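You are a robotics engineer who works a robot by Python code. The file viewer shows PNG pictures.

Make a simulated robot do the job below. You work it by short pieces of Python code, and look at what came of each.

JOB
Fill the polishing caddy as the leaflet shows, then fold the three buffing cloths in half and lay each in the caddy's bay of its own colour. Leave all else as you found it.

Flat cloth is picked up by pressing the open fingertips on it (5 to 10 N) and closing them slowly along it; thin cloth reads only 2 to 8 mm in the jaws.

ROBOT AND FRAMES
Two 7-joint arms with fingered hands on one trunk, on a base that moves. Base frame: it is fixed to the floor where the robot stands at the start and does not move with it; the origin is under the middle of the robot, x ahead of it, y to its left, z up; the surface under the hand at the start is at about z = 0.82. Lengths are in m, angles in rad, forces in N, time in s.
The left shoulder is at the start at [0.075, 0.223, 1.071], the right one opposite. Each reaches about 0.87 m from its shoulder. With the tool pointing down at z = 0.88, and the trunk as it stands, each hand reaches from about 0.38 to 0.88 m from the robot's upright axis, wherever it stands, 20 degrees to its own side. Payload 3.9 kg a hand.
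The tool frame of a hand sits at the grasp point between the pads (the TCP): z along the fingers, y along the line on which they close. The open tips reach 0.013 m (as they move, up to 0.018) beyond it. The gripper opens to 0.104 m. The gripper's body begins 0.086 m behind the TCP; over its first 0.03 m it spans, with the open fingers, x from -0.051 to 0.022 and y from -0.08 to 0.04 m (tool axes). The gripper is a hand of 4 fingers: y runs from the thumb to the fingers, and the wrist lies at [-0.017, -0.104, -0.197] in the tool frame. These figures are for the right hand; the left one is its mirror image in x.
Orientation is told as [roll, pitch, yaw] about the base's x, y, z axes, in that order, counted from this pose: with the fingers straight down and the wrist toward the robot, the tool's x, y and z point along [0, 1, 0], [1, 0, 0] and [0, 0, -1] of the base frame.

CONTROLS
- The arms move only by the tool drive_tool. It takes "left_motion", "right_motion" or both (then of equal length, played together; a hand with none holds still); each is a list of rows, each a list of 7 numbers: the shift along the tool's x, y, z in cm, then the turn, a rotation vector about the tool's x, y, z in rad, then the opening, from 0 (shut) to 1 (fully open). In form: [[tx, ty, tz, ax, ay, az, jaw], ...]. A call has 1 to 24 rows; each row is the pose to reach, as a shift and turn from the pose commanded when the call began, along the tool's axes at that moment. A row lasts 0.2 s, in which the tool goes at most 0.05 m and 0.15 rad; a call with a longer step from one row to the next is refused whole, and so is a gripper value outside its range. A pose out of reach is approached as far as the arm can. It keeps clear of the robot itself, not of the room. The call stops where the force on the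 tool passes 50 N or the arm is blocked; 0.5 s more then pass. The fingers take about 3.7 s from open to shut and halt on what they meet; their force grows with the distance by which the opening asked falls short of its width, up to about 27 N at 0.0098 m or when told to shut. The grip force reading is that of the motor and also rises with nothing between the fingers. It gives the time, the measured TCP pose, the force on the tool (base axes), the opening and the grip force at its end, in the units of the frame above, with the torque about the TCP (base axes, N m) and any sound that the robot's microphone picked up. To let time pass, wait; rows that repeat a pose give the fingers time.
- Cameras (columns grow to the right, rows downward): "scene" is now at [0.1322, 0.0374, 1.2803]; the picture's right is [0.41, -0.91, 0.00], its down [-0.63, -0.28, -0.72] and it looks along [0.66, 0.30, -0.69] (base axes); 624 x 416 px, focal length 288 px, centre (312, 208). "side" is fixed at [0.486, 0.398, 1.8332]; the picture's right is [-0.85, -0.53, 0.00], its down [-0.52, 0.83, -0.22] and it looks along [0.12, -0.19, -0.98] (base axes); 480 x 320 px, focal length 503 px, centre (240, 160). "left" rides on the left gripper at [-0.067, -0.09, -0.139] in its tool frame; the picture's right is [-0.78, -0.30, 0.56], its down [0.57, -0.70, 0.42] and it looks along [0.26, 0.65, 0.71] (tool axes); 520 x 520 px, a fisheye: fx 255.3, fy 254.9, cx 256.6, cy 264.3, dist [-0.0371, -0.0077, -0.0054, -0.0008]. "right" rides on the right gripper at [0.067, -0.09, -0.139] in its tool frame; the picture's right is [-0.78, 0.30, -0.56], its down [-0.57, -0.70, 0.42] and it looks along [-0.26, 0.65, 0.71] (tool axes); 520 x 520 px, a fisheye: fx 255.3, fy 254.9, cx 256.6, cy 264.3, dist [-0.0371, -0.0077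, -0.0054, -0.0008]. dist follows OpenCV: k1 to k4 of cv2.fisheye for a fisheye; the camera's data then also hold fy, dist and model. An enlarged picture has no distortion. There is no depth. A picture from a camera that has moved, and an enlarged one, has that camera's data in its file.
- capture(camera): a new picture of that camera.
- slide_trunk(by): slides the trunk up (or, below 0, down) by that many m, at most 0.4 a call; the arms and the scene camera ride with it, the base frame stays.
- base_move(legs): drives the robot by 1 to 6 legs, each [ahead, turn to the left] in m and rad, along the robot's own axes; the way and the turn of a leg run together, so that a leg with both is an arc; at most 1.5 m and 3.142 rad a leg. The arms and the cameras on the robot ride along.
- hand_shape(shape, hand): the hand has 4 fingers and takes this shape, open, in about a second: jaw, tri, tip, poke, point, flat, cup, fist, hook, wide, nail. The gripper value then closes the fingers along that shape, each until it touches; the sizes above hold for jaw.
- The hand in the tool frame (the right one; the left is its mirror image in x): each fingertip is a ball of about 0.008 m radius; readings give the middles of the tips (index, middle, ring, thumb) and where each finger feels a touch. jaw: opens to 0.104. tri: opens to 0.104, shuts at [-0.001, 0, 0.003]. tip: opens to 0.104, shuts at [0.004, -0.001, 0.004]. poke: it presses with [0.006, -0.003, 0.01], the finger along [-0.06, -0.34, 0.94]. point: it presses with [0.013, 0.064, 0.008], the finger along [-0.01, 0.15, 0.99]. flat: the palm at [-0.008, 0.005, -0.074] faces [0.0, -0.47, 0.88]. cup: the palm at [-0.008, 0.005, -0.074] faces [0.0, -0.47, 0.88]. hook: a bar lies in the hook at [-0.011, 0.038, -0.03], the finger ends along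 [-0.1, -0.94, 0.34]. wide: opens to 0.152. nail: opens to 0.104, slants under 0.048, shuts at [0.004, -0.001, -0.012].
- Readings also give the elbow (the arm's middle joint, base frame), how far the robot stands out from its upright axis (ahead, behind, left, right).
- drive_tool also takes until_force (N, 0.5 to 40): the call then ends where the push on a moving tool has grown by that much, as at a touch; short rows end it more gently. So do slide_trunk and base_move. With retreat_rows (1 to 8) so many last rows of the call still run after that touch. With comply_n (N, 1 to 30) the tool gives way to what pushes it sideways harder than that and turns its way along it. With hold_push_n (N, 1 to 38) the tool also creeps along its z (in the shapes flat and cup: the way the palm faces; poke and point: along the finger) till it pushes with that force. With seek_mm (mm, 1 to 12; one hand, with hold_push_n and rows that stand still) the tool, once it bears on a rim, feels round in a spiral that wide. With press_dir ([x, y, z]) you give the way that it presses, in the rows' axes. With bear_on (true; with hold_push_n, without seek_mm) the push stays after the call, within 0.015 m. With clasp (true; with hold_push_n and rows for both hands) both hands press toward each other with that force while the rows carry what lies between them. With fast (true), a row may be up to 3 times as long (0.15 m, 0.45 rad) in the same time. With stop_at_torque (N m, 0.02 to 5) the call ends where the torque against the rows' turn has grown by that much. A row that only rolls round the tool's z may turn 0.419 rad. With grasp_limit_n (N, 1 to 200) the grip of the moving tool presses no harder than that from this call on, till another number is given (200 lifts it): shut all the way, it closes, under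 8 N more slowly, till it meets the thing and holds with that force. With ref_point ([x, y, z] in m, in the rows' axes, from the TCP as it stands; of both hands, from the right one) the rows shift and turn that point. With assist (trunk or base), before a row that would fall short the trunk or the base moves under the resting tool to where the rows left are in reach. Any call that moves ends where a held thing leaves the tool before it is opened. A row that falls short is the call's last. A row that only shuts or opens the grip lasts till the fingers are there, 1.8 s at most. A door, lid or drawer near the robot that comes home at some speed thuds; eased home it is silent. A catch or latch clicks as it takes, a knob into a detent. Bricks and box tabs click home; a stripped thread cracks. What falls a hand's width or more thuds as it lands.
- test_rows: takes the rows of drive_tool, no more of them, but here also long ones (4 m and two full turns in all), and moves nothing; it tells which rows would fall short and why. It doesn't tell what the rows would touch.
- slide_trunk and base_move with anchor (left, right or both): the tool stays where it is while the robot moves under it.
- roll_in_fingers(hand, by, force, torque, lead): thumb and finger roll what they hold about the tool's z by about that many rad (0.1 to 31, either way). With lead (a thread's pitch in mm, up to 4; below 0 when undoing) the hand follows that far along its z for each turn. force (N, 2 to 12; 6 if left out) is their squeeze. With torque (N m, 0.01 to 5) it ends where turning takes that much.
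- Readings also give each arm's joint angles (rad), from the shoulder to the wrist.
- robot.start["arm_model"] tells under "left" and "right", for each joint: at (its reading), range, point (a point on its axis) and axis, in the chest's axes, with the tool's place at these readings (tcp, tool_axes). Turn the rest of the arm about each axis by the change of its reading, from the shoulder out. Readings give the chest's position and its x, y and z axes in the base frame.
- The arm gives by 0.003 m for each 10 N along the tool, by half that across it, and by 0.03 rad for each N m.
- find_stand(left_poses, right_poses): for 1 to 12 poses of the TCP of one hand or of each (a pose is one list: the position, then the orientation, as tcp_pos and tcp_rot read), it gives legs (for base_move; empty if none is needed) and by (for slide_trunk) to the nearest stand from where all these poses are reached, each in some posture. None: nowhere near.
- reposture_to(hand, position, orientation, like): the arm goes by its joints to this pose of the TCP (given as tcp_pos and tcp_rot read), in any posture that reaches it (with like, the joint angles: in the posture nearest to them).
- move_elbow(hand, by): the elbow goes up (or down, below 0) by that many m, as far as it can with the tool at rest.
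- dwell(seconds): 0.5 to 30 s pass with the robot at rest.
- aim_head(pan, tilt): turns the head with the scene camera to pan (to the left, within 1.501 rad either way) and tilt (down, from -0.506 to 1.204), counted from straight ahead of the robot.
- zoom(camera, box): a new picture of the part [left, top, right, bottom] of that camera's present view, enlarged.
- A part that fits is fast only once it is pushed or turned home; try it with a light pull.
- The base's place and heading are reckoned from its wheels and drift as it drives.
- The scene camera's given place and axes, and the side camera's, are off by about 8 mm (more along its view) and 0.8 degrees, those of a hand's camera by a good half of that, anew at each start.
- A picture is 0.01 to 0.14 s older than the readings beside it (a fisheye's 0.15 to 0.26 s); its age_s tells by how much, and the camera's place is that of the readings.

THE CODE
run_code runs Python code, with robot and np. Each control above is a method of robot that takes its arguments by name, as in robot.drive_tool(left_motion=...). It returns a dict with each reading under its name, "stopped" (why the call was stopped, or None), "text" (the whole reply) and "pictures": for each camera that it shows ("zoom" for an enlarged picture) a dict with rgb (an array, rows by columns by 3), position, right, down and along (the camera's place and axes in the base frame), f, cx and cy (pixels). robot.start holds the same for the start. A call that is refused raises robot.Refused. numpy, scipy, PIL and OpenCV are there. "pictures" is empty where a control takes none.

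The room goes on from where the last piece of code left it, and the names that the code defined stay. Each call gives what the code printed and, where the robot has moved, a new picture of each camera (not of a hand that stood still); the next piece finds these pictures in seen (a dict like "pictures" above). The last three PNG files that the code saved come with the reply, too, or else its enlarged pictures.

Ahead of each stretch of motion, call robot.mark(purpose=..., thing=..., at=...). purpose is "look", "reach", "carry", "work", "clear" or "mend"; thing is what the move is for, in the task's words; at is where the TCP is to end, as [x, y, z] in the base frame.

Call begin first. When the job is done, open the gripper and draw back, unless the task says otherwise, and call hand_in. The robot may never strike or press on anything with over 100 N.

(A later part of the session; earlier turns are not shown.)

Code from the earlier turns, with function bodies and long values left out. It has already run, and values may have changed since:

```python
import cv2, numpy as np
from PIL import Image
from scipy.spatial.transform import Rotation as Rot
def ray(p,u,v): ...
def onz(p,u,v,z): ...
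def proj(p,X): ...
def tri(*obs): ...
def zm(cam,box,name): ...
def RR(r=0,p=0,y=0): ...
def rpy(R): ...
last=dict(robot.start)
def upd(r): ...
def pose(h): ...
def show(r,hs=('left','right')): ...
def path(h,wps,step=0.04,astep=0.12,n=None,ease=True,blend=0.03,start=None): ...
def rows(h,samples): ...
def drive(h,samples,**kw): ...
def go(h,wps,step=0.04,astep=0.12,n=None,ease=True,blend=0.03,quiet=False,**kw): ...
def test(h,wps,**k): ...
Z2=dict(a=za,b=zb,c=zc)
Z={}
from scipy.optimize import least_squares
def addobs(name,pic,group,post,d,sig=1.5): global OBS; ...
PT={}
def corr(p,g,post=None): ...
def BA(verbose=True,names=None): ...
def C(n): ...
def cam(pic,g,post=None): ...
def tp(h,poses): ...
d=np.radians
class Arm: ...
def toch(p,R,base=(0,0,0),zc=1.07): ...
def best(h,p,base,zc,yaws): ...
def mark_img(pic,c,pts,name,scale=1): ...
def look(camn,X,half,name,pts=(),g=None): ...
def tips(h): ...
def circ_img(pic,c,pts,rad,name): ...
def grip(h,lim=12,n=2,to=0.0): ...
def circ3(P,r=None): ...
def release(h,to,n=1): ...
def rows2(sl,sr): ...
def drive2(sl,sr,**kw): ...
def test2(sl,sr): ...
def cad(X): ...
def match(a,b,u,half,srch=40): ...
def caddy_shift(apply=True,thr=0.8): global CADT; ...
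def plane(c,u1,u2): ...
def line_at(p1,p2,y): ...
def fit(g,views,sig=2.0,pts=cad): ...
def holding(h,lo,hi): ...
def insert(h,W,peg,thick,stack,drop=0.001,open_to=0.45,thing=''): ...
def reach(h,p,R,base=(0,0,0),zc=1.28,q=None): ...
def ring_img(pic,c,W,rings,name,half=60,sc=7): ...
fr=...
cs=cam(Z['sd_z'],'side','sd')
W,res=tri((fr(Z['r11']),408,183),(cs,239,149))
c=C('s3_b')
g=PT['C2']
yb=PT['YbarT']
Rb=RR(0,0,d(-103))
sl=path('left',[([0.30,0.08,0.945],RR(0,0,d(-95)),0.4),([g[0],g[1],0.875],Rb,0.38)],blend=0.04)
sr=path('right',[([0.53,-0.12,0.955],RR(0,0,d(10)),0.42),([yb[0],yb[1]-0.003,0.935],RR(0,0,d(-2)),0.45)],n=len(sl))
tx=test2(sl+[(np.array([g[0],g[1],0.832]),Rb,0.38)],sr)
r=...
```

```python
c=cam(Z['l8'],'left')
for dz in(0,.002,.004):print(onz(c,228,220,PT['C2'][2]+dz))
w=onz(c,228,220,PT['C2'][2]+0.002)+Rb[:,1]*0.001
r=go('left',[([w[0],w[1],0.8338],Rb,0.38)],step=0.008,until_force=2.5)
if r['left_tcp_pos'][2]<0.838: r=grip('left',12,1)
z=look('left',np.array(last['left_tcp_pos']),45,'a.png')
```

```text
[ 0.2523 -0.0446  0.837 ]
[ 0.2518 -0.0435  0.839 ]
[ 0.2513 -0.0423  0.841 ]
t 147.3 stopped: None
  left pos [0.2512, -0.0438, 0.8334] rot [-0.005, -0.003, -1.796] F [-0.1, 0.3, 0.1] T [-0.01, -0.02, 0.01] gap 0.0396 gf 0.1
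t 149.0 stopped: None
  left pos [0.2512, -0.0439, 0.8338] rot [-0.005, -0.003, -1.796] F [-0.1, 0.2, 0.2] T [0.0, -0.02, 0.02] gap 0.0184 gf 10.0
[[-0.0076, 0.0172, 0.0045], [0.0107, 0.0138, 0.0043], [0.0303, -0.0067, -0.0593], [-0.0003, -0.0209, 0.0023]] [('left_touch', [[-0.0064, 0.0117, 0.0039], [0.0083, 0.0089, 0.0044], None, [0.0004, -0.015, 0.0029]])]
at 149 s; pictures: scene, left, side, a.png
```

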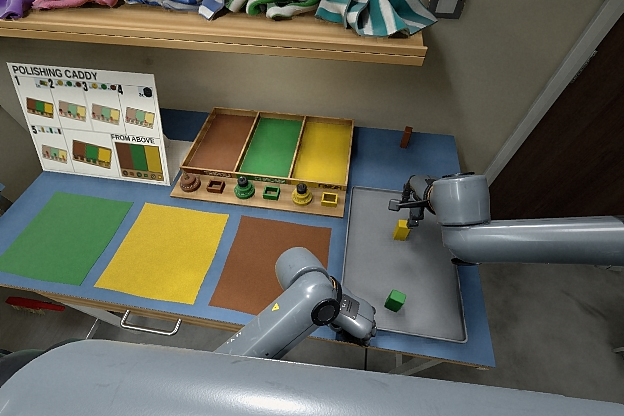

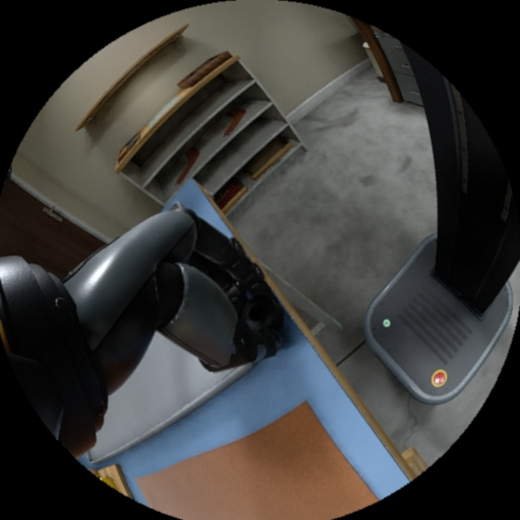

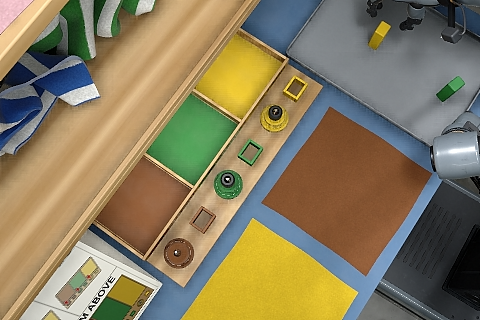

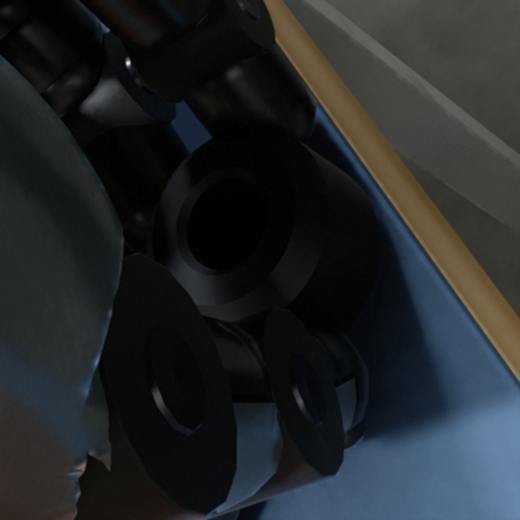

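```python
robot.mark(purpose='carry',thing='black collar',at=[0.611,0.431,0.877])
p,R=pose('left');t=cad('PB');Rq=RR(0,0,d(-60))
wp=[([p[0],p[1],0.885],R),([0.33,0.1,0.925],RR(0,0,d(-85))),([0.55,0.36,0.935],Rq),([t[0]-0.012,t[1]-0.008,0.93],Rq),([0.611,0.4305,0.921],Rq)]
tx=test('left',wp);print(tx[:100])
if tx.startswith('every'):
    r=go('left',wp,blend=0.025)
    print(r['left_fingertips'],r['left_touch'])
    Z['l9']=look('left',cad('PB')+[0,0,-0.01],65,'a.png')
    Z['s12']=look('scene',cad('PB'),35,'b.png')
    Z['l9g']=look('left',(cad('BFL')+cad('PG'))/2,70,'c.png')
```

```text
every row is in reach
left fingertips at the last pose, as now bent (base frame): [[0.613, 0.411, 0.
t 153.1 stopped: None
  left pos [0.611, 0.4301, 0.923] rot [0.0, 0.001, -1.049] F [0.0, 0.5, 0.1] T [-0.04, 0.0, -0.01] gap 0.0169 gf 11.6
[[-0.0076, 0.0172, 0.0045], [0.0107, 0.0138, 0.0043], [0.0303, -0.0036, -0.064], [0.0003, -0.0199, 0.0024]] [[-0.0062, 0.0117, 0.0041], [0.0079, 0.0093, 0.0042], None, [0.0002, -0.0135, 0.0029]]
at 153 s; pictures: scene, left, side, a.png, b.png, c.png
```

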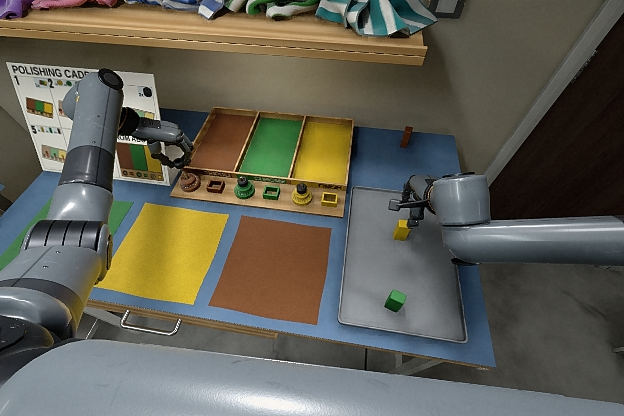

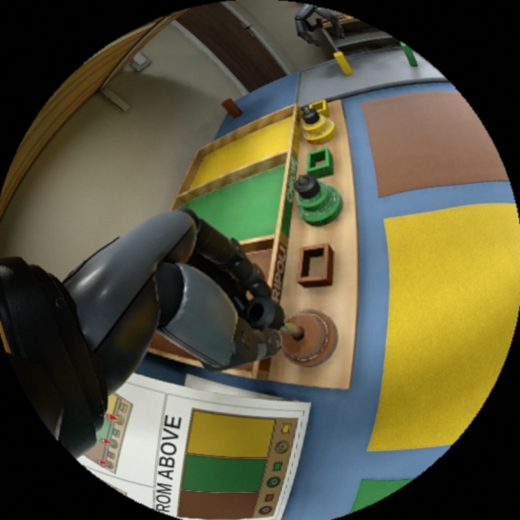

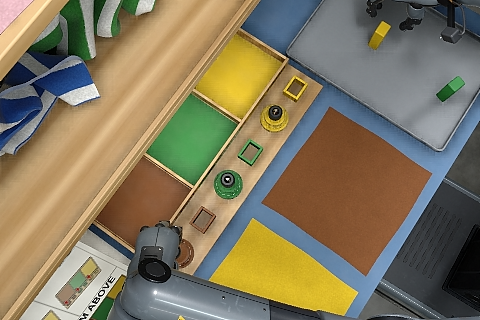

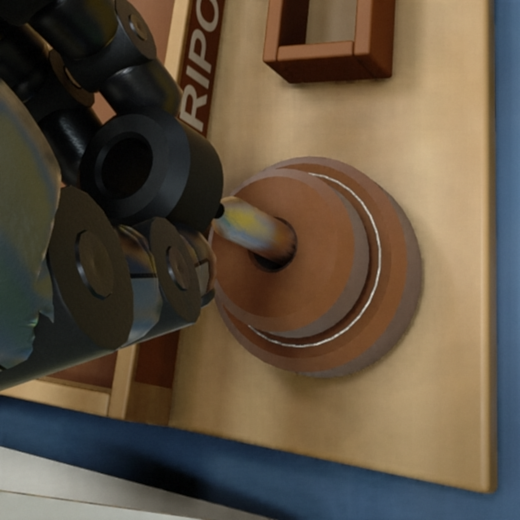

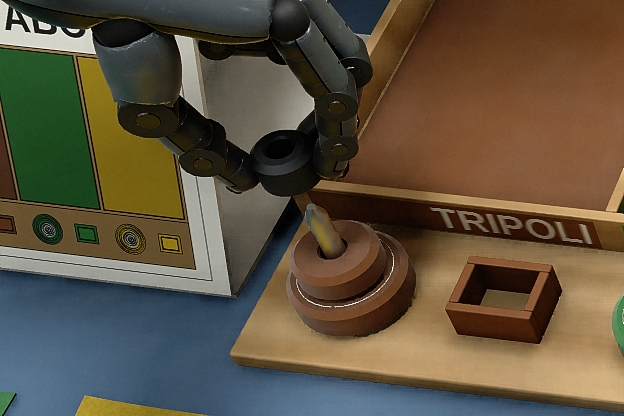

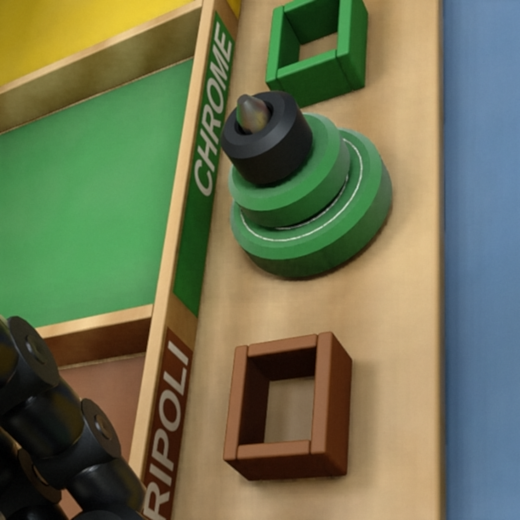

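```python
fl=fit('left',[(Z['l9'],dict(BFL=(263,62),BNL=(370,54),plNL=(494,492),PB=(220,210))),(Z['l9g'],dict(PG=(244,98),BFR=(236,347),BNR=(331,332),BNL=(324,453),BFL=(223,458),GFL=(266,73),GNL=(349,53)))])
fs=fit('scene',[(Z['s12'],dict(BFL=(469,256),BFR=(553,265),BNR=(531,316),BNL=(445,306),plNL=(230,352),PB=(310,207)))])
W,res=tri((fl(Z['l9']),125,166),(fs(Z['s12']),279,147));print(W,res,W-cad('PB'))
assert np.linalg.norm((W-cad('PB'))[:2])<0.006
r=insert('left',W,'PB',0.019,0.034,drop=0.002,thing='black collar',open_to=0.30)
z=look('scene',cad('PB')+[0,0,-0.02],35,'a.png')
Z['r12']=look('right',PT['YbarT'],50,'b.png',[PT['YbarT']])
Z['s13']=look('scene',PT['GbarT']+[0,0,-.02],25,'c.png',[PT['GbarT']])
```

```text
left corr [ 0.0016  0.0005 -0.002  -0.0002  0.0003 -0.0001] res [ 2.8  0.2 -1.  -0.7 -2.9  0.1 -0.   2.7  1.2 -1.2  0.7 -1.  -1.9 -3.4
  0.8 -1.4  2.9  2.2 -0.2  8.2 -1.6 -1.6]
scene corr [ 0.      0.      0.      0.     -0.0001  0.0001] res [-0.2 -0.4 -0.9 -0.8  0.5 -0.  -0.3  1.  -0.1  1.   0.9 -0.9]
[0.6106 0.4306 0.9311] [0.0001 0.0001] [0.0008 0.0001 0.0381]
target [0.6102 0.43   0.923 ] 0.9098743032948903 0.8765713871971565
t 155.5 stopped: None
  left pos [0.6111, 0.4295, 0.8756] rot [0.0, 0.001, -1.049] F [-0.6, -0.3, 0.2] T [0.0, 0.01, 0.01] gap 0.0169 gf 12.2
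[[-0.006, 0.0124, 0.0039], [0.0081, 0.0092, 0.0038], None, [-0.0005, -0.015, 0.0036]]
t 157.0 stopped: None
  left pos [0.6112, 0.4297, 0.8756] rot [0.0, 0.001, -1.049] F [-0.1, 0.1, 0.1] T [0.0, -0.02, 0.0] gap 0.0302 gf 0.2
right b.png [[279.2, 231.5]]
scene c.png [[326.4, 186.8]]
at 157 s; pictures: scene, left, side, a.png, b.png, c.png
```

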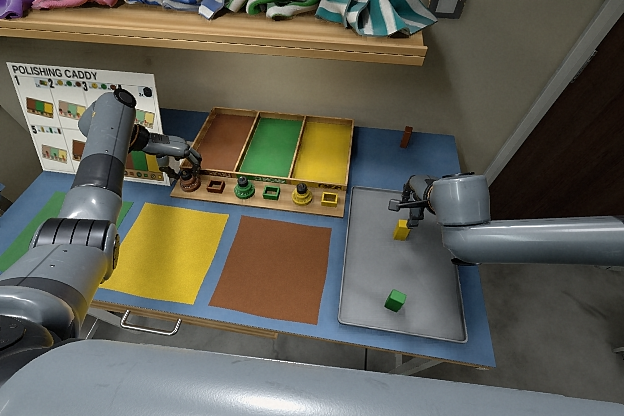

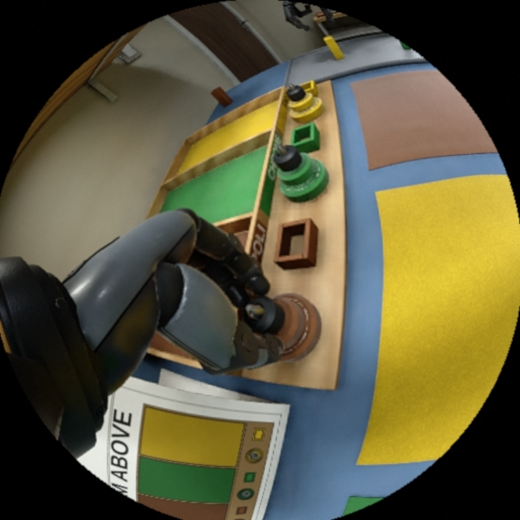

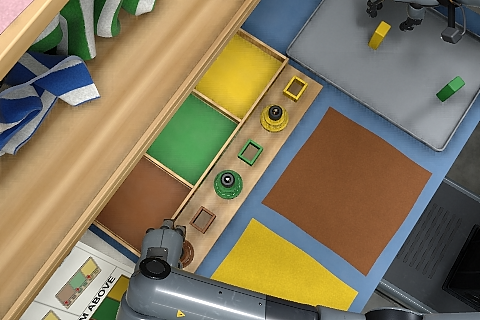

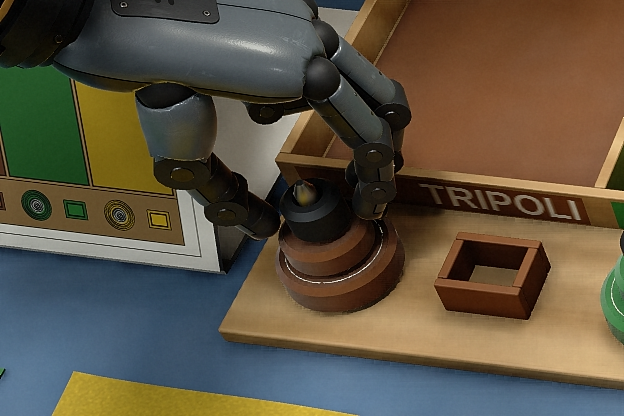

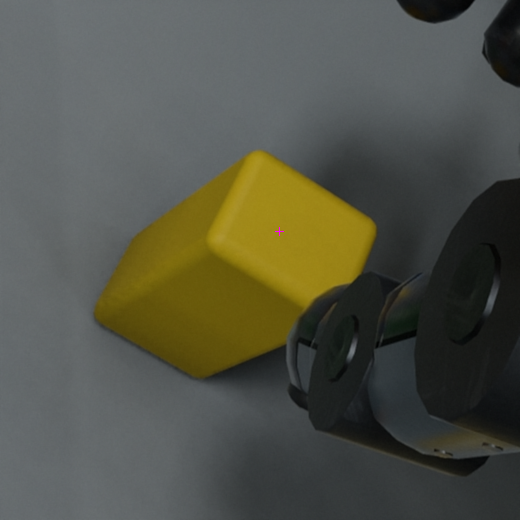

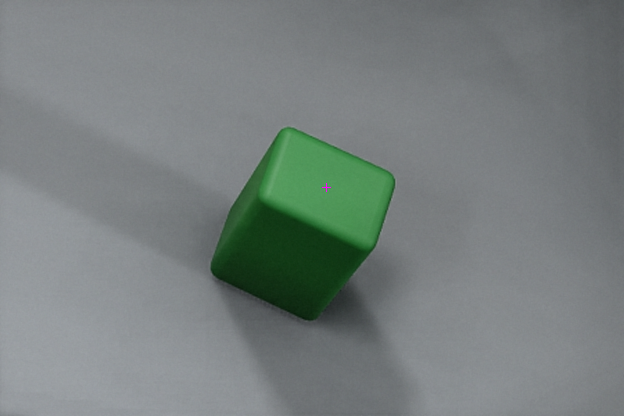

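```python
def seg(rgb,col):
    hsv=cv2.cvtColor(cv2.GaussianBlur(rgb,(3,3),0),cv2.COLOR_RGB2HSV).astype(int);H,S,V=hsv[...,0],hsv[...,1],hsv[...,2]
    if col=='Y': m=(H>=18)&(H<=34)&(S>150)&(V>45)
    if col=='G': m=(H>=48)&(H<=78)&(S>90)&(V>15)
    if col=='B': m=((H<=16)|(H>172))&(S>110)&(V>20)
    return cv2.morphologyEx(m.astype(np.uint8),cv2.MORPH_OPEN,np.ones((3,3),np.uint8))
def outline(pic,col,u0,excl=None,stepn=8):
    m=seg(pic['rgb'],col);n,lab=cv2.connectedComponents(m);l=lab[int(u0[1]),int(u0[0])];assert l>0
    cn=max(cv2.findContours((lab==l).astype(np.uint8),cv2.RETR_EXTERNAL,cv2.CHAIN_APPROX_NONE)[0],key=len)[:,0,:].astype(float)
    ctr=cn.mean(0);cn=cn+0.5+0.5*(cn-ctr)/np.linalg.norm(cn-ctr,axis=1)[:,None]
    cn=cn[::stepn]
    if excl: cn=np.array([u for u in cn if not excl(u)])
    return cn
def raybox(O,D,cen,Rm,dims,rad):
    o=(O-cen)@Rm;dd=D@Rm;t0=-(o*dd).sum(1)
    ts=t0[:,None]+np.linspace(-.05,.05,501)[None]
    P=o[:,None,:]+dd[:,None,:]*ts[...,None]
    q=np.abs(P)-(np.array(dims)/2-rad)
    sd=np.linalg.norm(np.maximum(q,0),axis=2)+np.minimum(q.max(2),0)-rad
    return sd.min(1)
def rays(views):
    O=[];D=[]
    for c,U in views:
        for u in U: o,dd=ray(c,*u);O.append(o);D.append(dd)
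    return np.array(O),np.array(D)
BD=[0.022,0.030,0.064];BR=0.0025
def fitbar(views,cen,yaw,free_dims=False,zprior=None,tilt=0.0005):
    O,D=rays(views)
    def f(x):
        dims=x[6:9] if free_dims else BD;rad=x[9] if free_dims else BR
        res=list(raybox(O,D,x[:3],Rot.from_euler('xyz',x[3:6]).as_matrix(),dims,rad)/0.0004)+list(x[3:5]/tilt)
        if zprior is not None: res.append((x[2]-zprior[0])/zprior[1])
        return np.array(res)
    x0=np.r_[cen,0,0,yaw];
    if free_dims:x0=np.r_[x0,BD,BR]
    s=least_squares(f,x0,x_scale=np.r_[[.002]*3,[.05]*3,[.002]*4][:len(x0)],loss='soft_l1',f_scale=1,diff_step=None)
    print('bar',s.x,'rms mm',np.sqrt(np.mean(f(s.x)[:len(O)]**2))*.4);return s.x
def box_img(pic,c,x,name,U=None,dims=None,sc=1,extra=()):
    dims=np.array(BD if dims is None else dims);Rm=Rot.from_euler('xyz',x[3:6]).as_matrix()
    im=cv2.resize(pic['rgb'],None,fx=sc,fy=sc,interpolation=cv2.INTER_CUBIC);im=np.clip(255*(im/255.)**0.75,0,255).astype(np.uint8)
    V=np.array([[i,j,k] for i in(-1,1) for j in(-1,1) for k in(-1,1)]);P=[proj(c,x[:3]+Rm@(v*dims/2))*sc for v in V]
    for a in range(8):
        for b in range(a):
            if np.abs(V[a]-V[b]).sum()==2: cv2.line(im,tuple(np.round(P[a]).astype(int)),tuple(np.round(P[b]).astype(int)),(255,0,255),1)
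    if U is not None:
        for u in U: cv2.circle(im,tuple(np.round(u*sc).astype(int)),1,(0,255,255),-1)
    for poly in extra: cv2.polylines(im,[np.round([proj(c,p)*sc for p in poly]).astype(np.int32)],True,(0,255,255),1)
    Image.fromarray(im).save(name)
vs=[(cam(Z['s13'],'scene','s3'),outline(Z['s13'],'G',(326,187))),(C('sc2b'),outline(Z2['b'],'G',(361,100))),(C('sd_u'),outline(Z['sd_u'],'G',(400,275)))]
xg=fitbar(vs,PT['GbarT']-[0,0,.032],d(-20),free_dims=True)
vs2=[(C('s3_a'),outline(Z['s3_a'],'Y',(320,100))),(C('sc2a'),outline(Z2['a'],'Y',(375,120))),(C('sd_v'),outline(Z['sd_v'],'Y',(85,130)))]
xy=fitbar(vs2,PT['YbarT']-[0,0,.032],0,free_dims=True)
box_img(Z['s13'],vs[0][0],xg,'a.png',vs[0][1],xg[6:9])
c=C('r0_y');print('inner',[np.round(onz(c,*u,PT['YFL'][2])[:2],4) for u in[(351,196),(411,235),(374,284),(313,243)]])
c=C('sd_y');print('inner',[np.round(onz(c,*u,PT['YFL'][2])[:2],4) for u in[(267,62),(305,86),(270,135),(231,110)]])
```

```text
bar [ 0.3214 -0.138   0.856  -0.      0.     -0.3575  0.0216  0.0296  0.0662
  0.0028] rms mm 0.30100978179875904
bar [ 0.5018 -0.1646  0.8556  0.      0.     -0.0476  0.0216  0.0297  0.0658
  0.0027] rms mm 0.1894190610265847
inner [array([0.6003, 0.0405]), array([0.5985, 0.0093]), array([0.573 , 0.0107]), array([0.5758, 0.0407])]
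inner [array([0.5975, 0.0089]), array([0.5742, 0.0098]), array([0.576 , 0.0422]), array([0.5998, 0.0412])]
at 157 s; pictures: a.png
```

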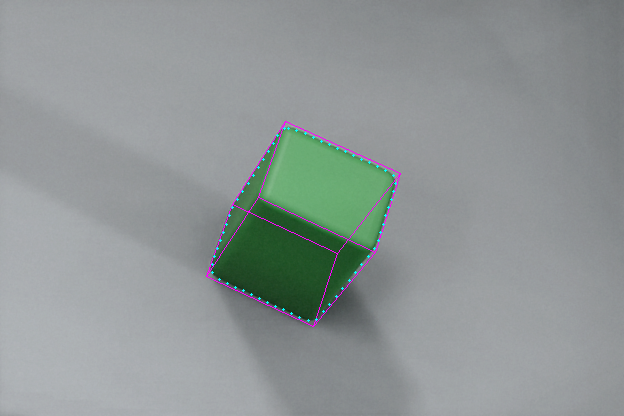

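```python
BD=[0.0217,0.0297,0.066];BR=0.0028
XG,XY=xg[:6].copy(),xy[:6].copy()
U=outline(Z['r12'],'Y',(280,230),excl=lambda u:u[0]>275 and u[1]>262)
x=fitbar([(cam(Z['r12'],'right'),U)],XY[:3],XY[5],zprior=(XY[2]+.001,.002))
box_img(Z['r12'],cam(Z['r12'],'right'),x,'a.png',U)
Ry=RR(0,0,XY[5])
tgt=np.array([x[0],x[1],0.877])+Ry[:,1]*0.001+Ry[:,0]*0.0005
robot.mark(purpose='reach',thing='yellow bar',at=tgt.tolist())
p,R=pose('left')
sl=path('left',[([p[0],p[1],0.93],R,0.32),([0.55,0.40,0.95],RR(0,0,d(-50)),0.38),([0.42,0.30,0.96],RR(0,0,d(-30)),0.42)],blend=0.015,step=0.035)
sr=path('right',[([tgt[0],tgt[1],0.91],Ry,0.42),(tgt,Ry,0.42)],n=len(sl),blend=0.002)
r=drive2(sl,sr)
r=grip('right',12,1)
z=look('right',np.array(last['right_tcp_pos']),55,'b.png')
```

```text
bar [ 0.5017 -0.1673  0.858  -0.0001  0.0001 -0.0477] rms mm 0.1046728481436903
t 159.5 stopped: None
  left pos [0.4194, 0.3002, 0.9601] rot [0.005, -0.003, -0.525] F [-0.3, 0.4, 0.0] T [-0.04, -0.02, -0.02] gap 0.0418 gf 0.1
  right pos [0.5024, -0.1666, 0.8771] rot [0.003, 0.0, -0.044] F [0.1, 0.1, 0.1] T [-0.01, 0.01, 0.0] gap 0.0436 gf 0.0
t 161.4 stopped: None
  right pos [0.5025, -0.1666, 0.877] rot [0.003, 0.0, -0.044] F [0.3, -0.3, 0.1] T [0.02, 0.05, 0.02] gap 0.014 gf 12.2
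[[0.0081, 0.0158, 0.0039], [-0.0102, 0.015, 0.0033], [-0.03, -0.0071, -0.0596], [-0.0002, -0.0179, 0.0031]] [('right_touch', [[0.0082, 0.0109, 0.0043], [-0.0116, 0.0094, 0.0035], None, [-0.0007, -0.012, 0.0033]])]
at 161 s; pictures: scene, right, left, side, a.png, b.png
```

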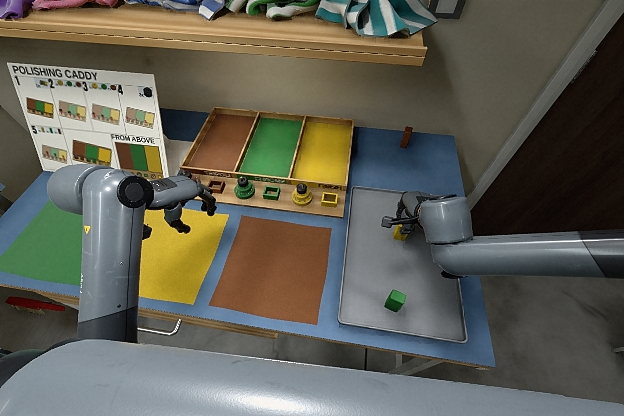

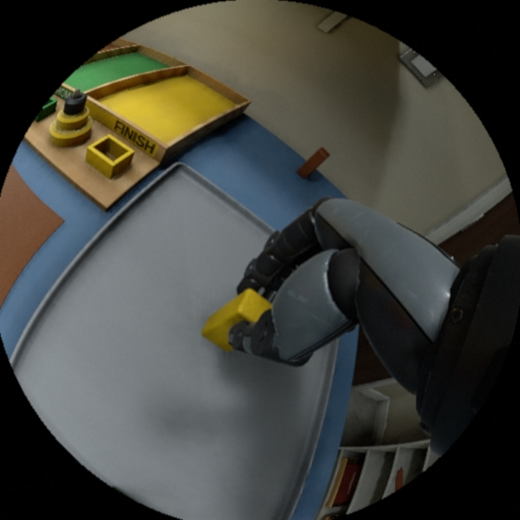

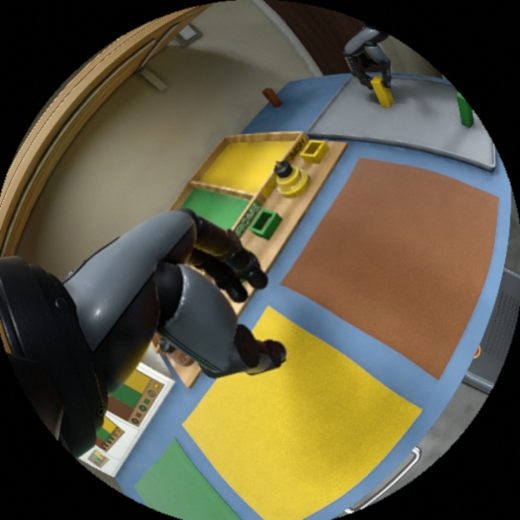

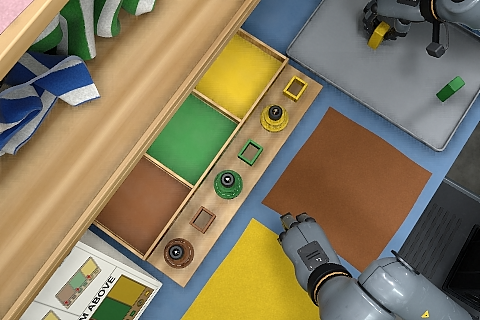

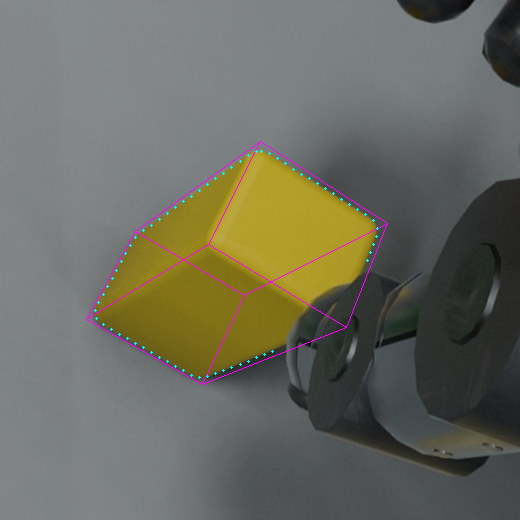

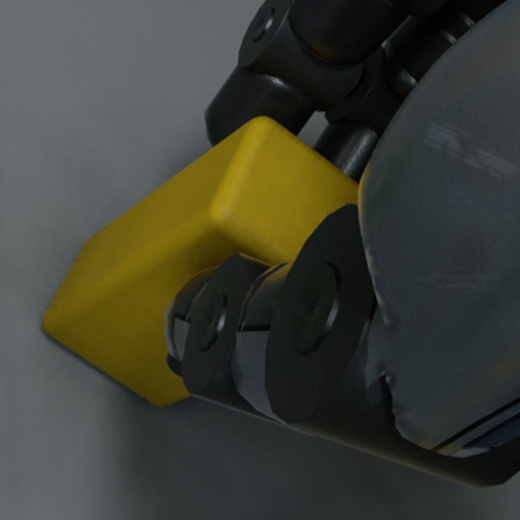

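```python
def sock(s): return np.mean([cad(s+k) for k in('FL','FR','NL','NR')],axis=0)
def sockyaw():
    v=sock('B')-sock('Y');return np.arctan2(-v[0],v[1])
print(sock('Y'),sock('G'),sock('B'),sockyaw())
t=sock('Y');Rq=RR(0,0,sockyaw()+0.003)
robot.mark(purpose='carry',thing='yellow bar',at=[t[0],t[1],0.885])
p,R=pose('right')
r=go('right',[([p[0],p[1],0.925],R),([t[0]-.008,t[1]-0.025,0.93],Rq),([t[0]+0.003,t[1]-0.004,0.915],Rq)],blend=0.025,step=0.035)
Z['r13']=look('right',t+[0,0,0.025],60,'a.png')
Z['s14']=look('scene',t+[0,0,0.025],28,'b.png')
Z['l10']=look('left',t+[0,0,0.025],35,'c.png')
Z['sd_z']=look('side',t+[0,0,0.025],28,'d.png')
Z['r13g']=look('right',(cad('PY')+sock('G'))/2,60,'e.png')
```

```text
[0.5918 0.023  0.849 ] [0.5992 0.1874 0.8489] [0.6064 0.3522 0.849 ] -0.04427852046676183
t 163.7 stopped: None
  right pos [0.5958, 0.0185, 0.9142] rot [-0.002, 0.0, -0.044] F [0.2, -0.2, -0.4] T [0.01, 0.04, 0.0] gap 0.0144 gf 12.3
at 164 s; pictures: scene, right, side, c.png, d.png, e.png
```

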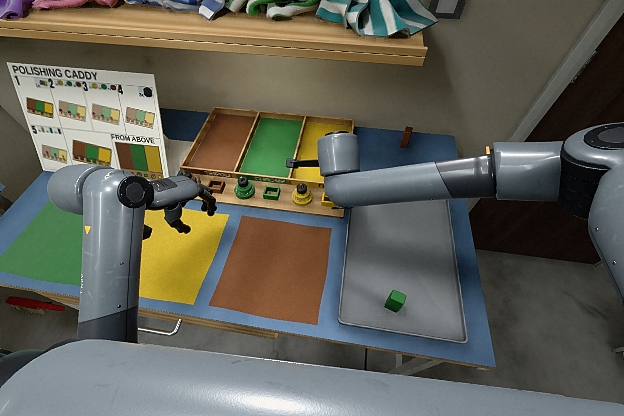

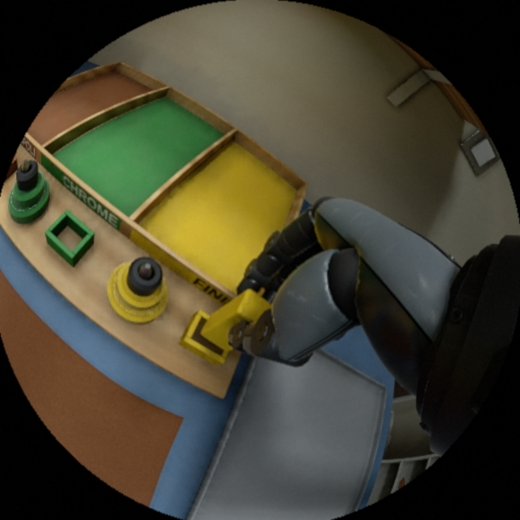

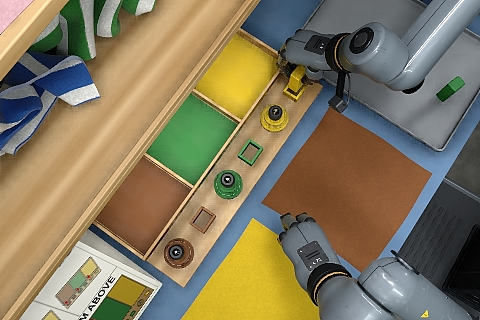

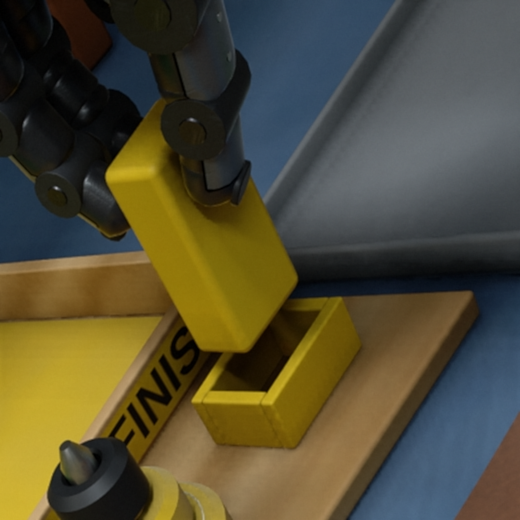

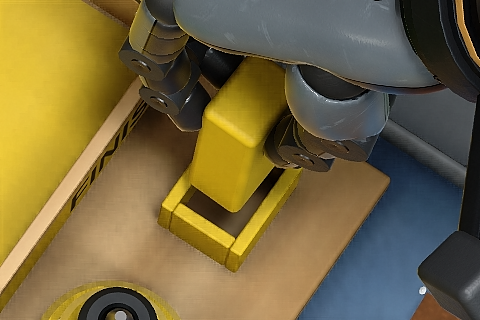

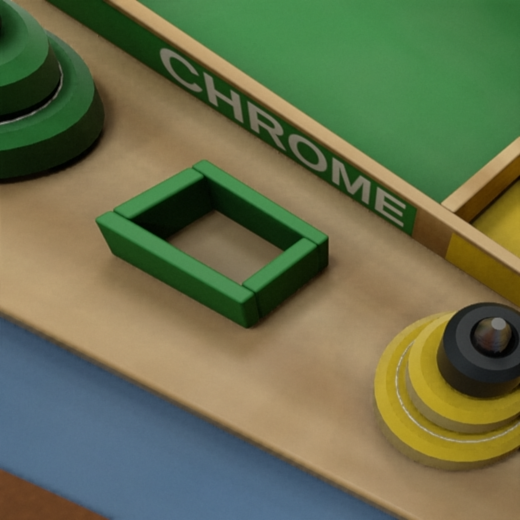

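```python
Image.fromarray(Z['r13']['rgb']).save('a.png')
```

```text
at 164 s; pictures: a.png
```

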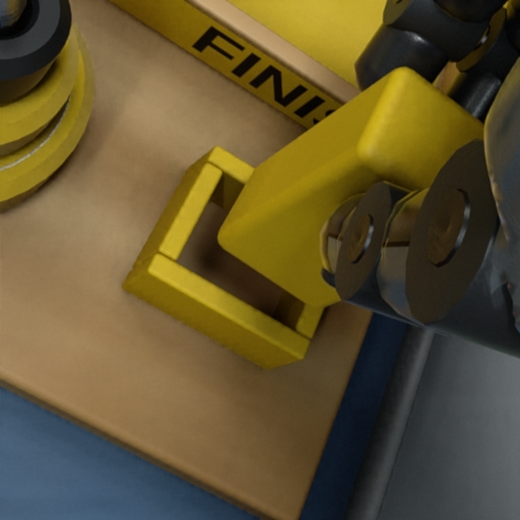

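```python
fr=fit('right',[(Z['r13'],dict(YFL=(217,146),YNL=(146,265),YNR=(304,361))),(Z['r13g'],dict(GFL=(202,159),GFR=(329,236),GNR=(245,307),GNL=(96,220),PY=(497,323)))])
cr=fr(Z['r13'])
fl=fit('left',[(Z['l10'],dict(YFL=(192,401),YNL=(274,405),YNR=(342,297),plNR=(473,292),PY=(67,445)))])
cl=fl(Z['l10'])
fs=fit('side',[(Z['sd_z'],dict(YFL=(162,206),YNL=(240,259),PY=(120.5,316),plNR=(390,179)))])
cs=fs(Z['sd_z'])
Ur=np.array([(260,165),(300,136),(340,106),(380,78),(243,187),(230,215),(218,239),(240,258),(270,278),(298,297),(320,307),(402,68),(430,86),(465,111)],float)
Ul=np.array([(120,205),(150,259),(180,313),(105,176),(130,138),(150,113),(222,352),(275,319),(290,295),(298,278),(265,206),(282,243)],float)
Us=np.array([(200,135),(195,160),(191,181),(205,193),(222,206),(233,211),(250,195),(265,176),(215,99),(235,73)],float)
t=sock('Y')
x=fitbar([(cr,Ur),(cl,Ul),(cs,Us)],t+[0,0,.045],sockyaw(),tilt=0.05)
def barinfo(x,s):
    Rm=Rot.from_euler('xyz',x[3:6]).as_matrix();b=x[:3]-Rm[:,2]*0.033
    print('bottom-socket',b-sock(s),'dyaw',x[5]-sockyaw(),'tilt',x[3:5]);return b,Rm
b,Rm=barinfo(x,'Y')
def mouth(s):
    Rz=Rot.from_euler('z',sockyaw()).as_matrix();return [sock(s)+Rz@[i*.012,j*.016,0] for i,j in[(1,1),(1,-1),(-1,-1),(-1,1)]]
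box_img(Z['r13'],cr,x,'a.png',Ur,extra=[mouth('Y')]);box_img(Z['l10'],cl,x,'b.png',Ul,extra=[mouth('Y')]);box_img(Z['sd_z'],cs,x,'c.png',Us,sc=2,extra=[mouth('Y')])
```

```text
right corr [-0.0029  0.0035 -0.0002  0.0034  0.0022  0.0017] res [-2.1  0.1  1.5  2.3 -0.2 -2.2  0.5  0.9  0.4  2.3 -0.6 -3.9 -1.3 -0.9
  1.3  0.9]
left corr [ 0.0001  0.0017 -0.0013  0.0028  0.0002 -0.0003] res [ 0.7  0.4 -3.4 -0.8  0.4 -1.5  1.1  2.5  0.4  0. ]
side corr [ 0.0001 -0.     -0.     -0.0001 -0.0004  0.0002] res [ 0.6  0.5 -1.3 -2.8  0.7  1.2 -0.2  0.6]
bar [ 0.5932  0.0216  0.8932 -0.0083  0.0071 -0.0921] rms mm 0.32185780913103557
bottom-socket [ 0.0011 -0.0017  0.0111] dyaw -0.0478569853480608 tilt [-0.0083  0.0071]
at 164 s; pictures: a.png, b.png, c.png
```

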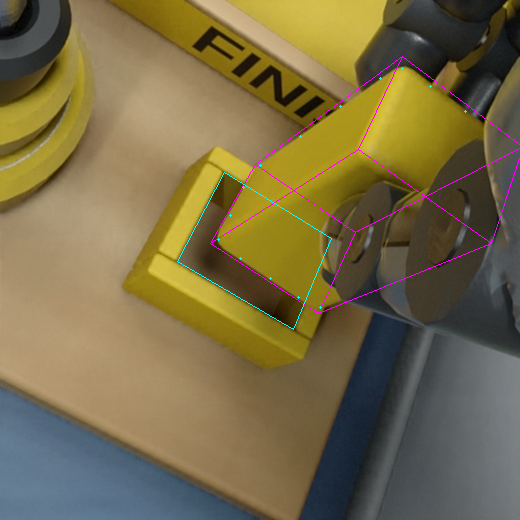

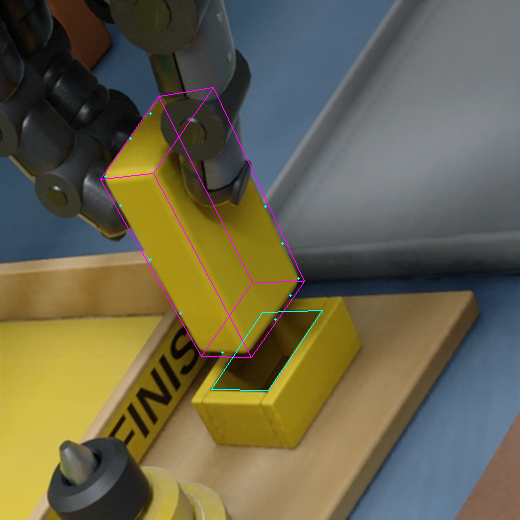

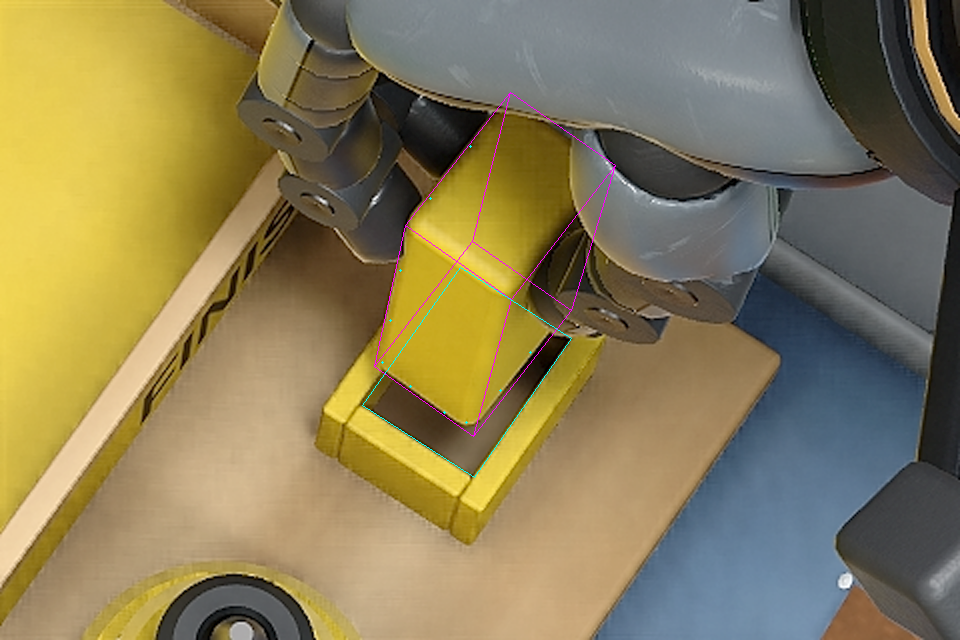

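```python
def insert_bar(h,x,s,thing,fy=0.9):
    b,Rm=barinfo(x,s);p,R=pose(h)
    dR=Rot.from_euler('z',(sockyaw()-x[5])*fy).as_matrix()@Rot.from_euler('xy',-0.7*np.array(x[3:5])).as_matrix()
    off=b-p;off[:2]=(b-(x[:3]+Rm[:,2]*0.018))[:2]
    q=p-(b-sock(s))*[1,1,0]-(dR@off-off)*[1,1,0];R2=dR@R
    hgt=(b-sock(s))[2];z1=p[2]-max(0.002,hgt-0.005);zt=p[2]-hgt-0.0188;print(q,z1,zt)
    smp=path(h,[([q[0],q[1],z1],R2)],n=2,ease=False)
    smp+=path(h,[([q[0],q[1],zt],R2)],step=0.004,ease=False,start=smp[-1])
    r=drive(h,smp,until_force=3);show(r,(h,));print(r.get(h+'_touch'))
    if r[h+'_tcp_pos'][2]<zt+0.004:
        robot.mark(purpose='clear',thing=thing,at=[q[0],q[1],0.93])
        r=release(h,0.30)
    return r
r=insert_bar('right',x,'Y','yellow bar')
z=look('left',sock('Y')+[0,0,0.01],35,'c.png')
z=look('right',sock('Y')+[0,0,0.01],60,'a.png')
```

```text
bottom-socket [ 0.0011 -0.0017  0.0111] dyaw -0.0478569853480608 tilt [-0.0083  0.0071]
[0.5944 0.0199 0.9142] 0.9080566787243098 0.8842566787243098
t 165.8 stopped: None
  right pos [0.5936, 0.0199, 0.884] rot [0.007, 0.002, -0.002] F [0.2, 0.1, -0.8] T [-0.02, 0.01, -0.01] gap 0.0144 gf 12.2
[[0.0077, 0.0105, 0.004], [-0.0111, 0.0086, 0.004], None, [0.0002, -0.0123, 0.0035]]
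t 167.4 stopped: None
  right pos [0.5937, 0.0199, 0.8844] rot [0.007, 0.002, -0.003] F [0.2, 0.2, 0.0] T [-0.04, 0.02, -0.01] gap 0.0324 gf 0.1
at 167 s; pictures: scene, right, side, c.png, a.png
```

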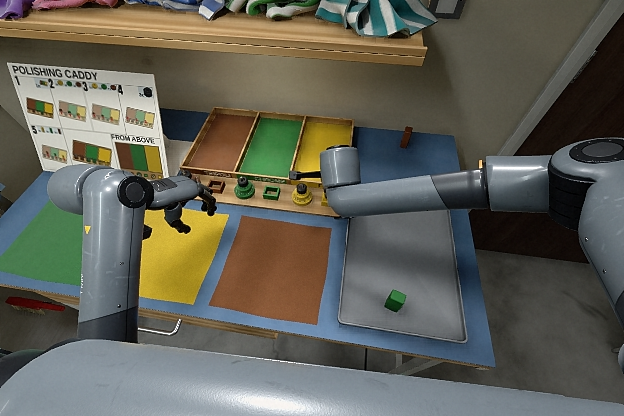

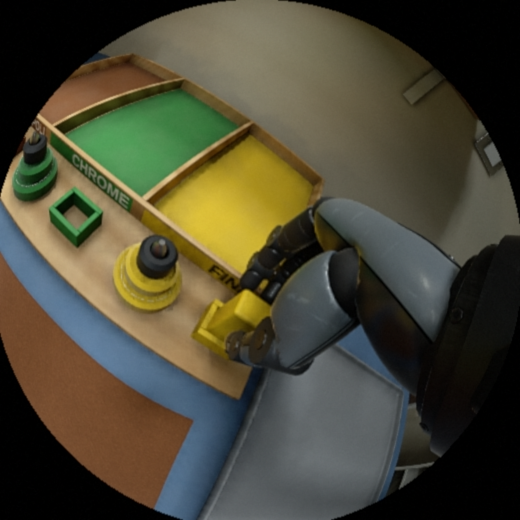

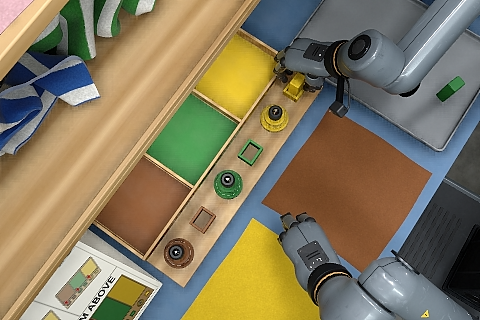

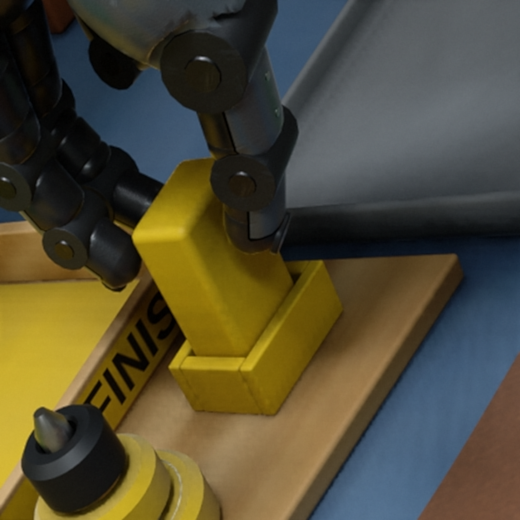

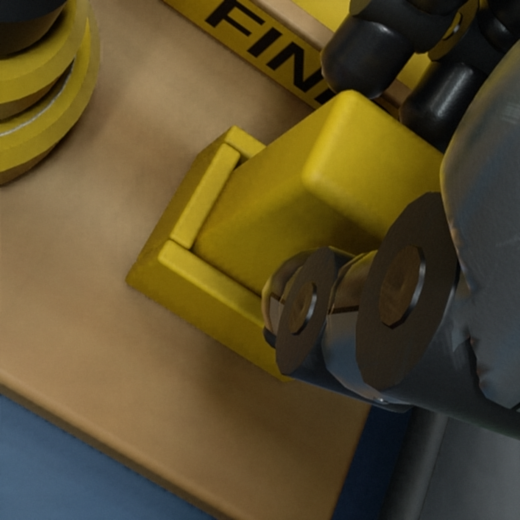

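```python
p,R=pose('right')
Rg=RR(0,0,XG[5])
sr=path('right',[([p[0],p[1],0.935],R,0.33),([0.62,-0.08,0.945],R,0.38),([0.70,-0.23,0.94],RR(0,0,d(-5)),0.5)],blend=0.012,step=0.03)
sl=path('left',[([0.36,0.02,0.955],RR(0,0,d(-25)),0.42),([XG[0],XG[1]+0.005,0.945],Rg,0.42),([XG[0],XG[1],0.93],Rg,0.42)],blend=0.03,n=len(sr)+2)
tx=test2(sl+[(np.array([XG[0],XG[1],0.877]),Rg,0.42)],sr);print(len(sl),tx)
if tx.startswith('every'):
    robot.mark(purpose='reach',thing='green bar',at=[XG[0],XG[1],0.877])
    r=drive2(sl,sr);print(r['left_joint angles'])
    Z['l11']=look('left',PT['GbarT'],55,'a.png')
    Z['r14']=look('right',PT['BbarT']+[0,0,-.03],45,'b.png')
    Z['s15']=look('scene',PT['BbarT']+[0,0,-.03],22,'c.png')
```

```text
14 every row is in reach
left fingertips at the last pose, as now bent (base frame): [[0.347, -0.157, 0.874], [0.354, -0.139, 0.874], [0.327, -0.108, 0.932], [0.295, -0.128, 0.875]]
right fingertips at the last pose, as now bent (base frame): [[0.724, -0.223, 0.937], [0.722, -0.243, 0.937], [0.691, -0.259, 0.995], [0.677, -0.228, 0.938]]
t 170.7 stopped: None
  left pos [0.3231, -0.1393, 0.9309] rot [-0.005, 0.003, -0.358] F [-0.3, 0.6, 0.4] T [-0.07, -0.02, -0.03] gap 0.0421 gf 0.1
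  right pos [0.7006, -0.2293, 0.941] rot [0.002, -0.002, -0.082] F [0.0, 0.0, 0.0] T [0.0, -0.01, 0.0] gap 0.0511 gf 0.2
[0.117, 0.052, -1.283, 1.997, -0.396, -1.588, 0.897]
at 171 s; pictures: scene, right, left, side, a.png, b.png, c.png
```

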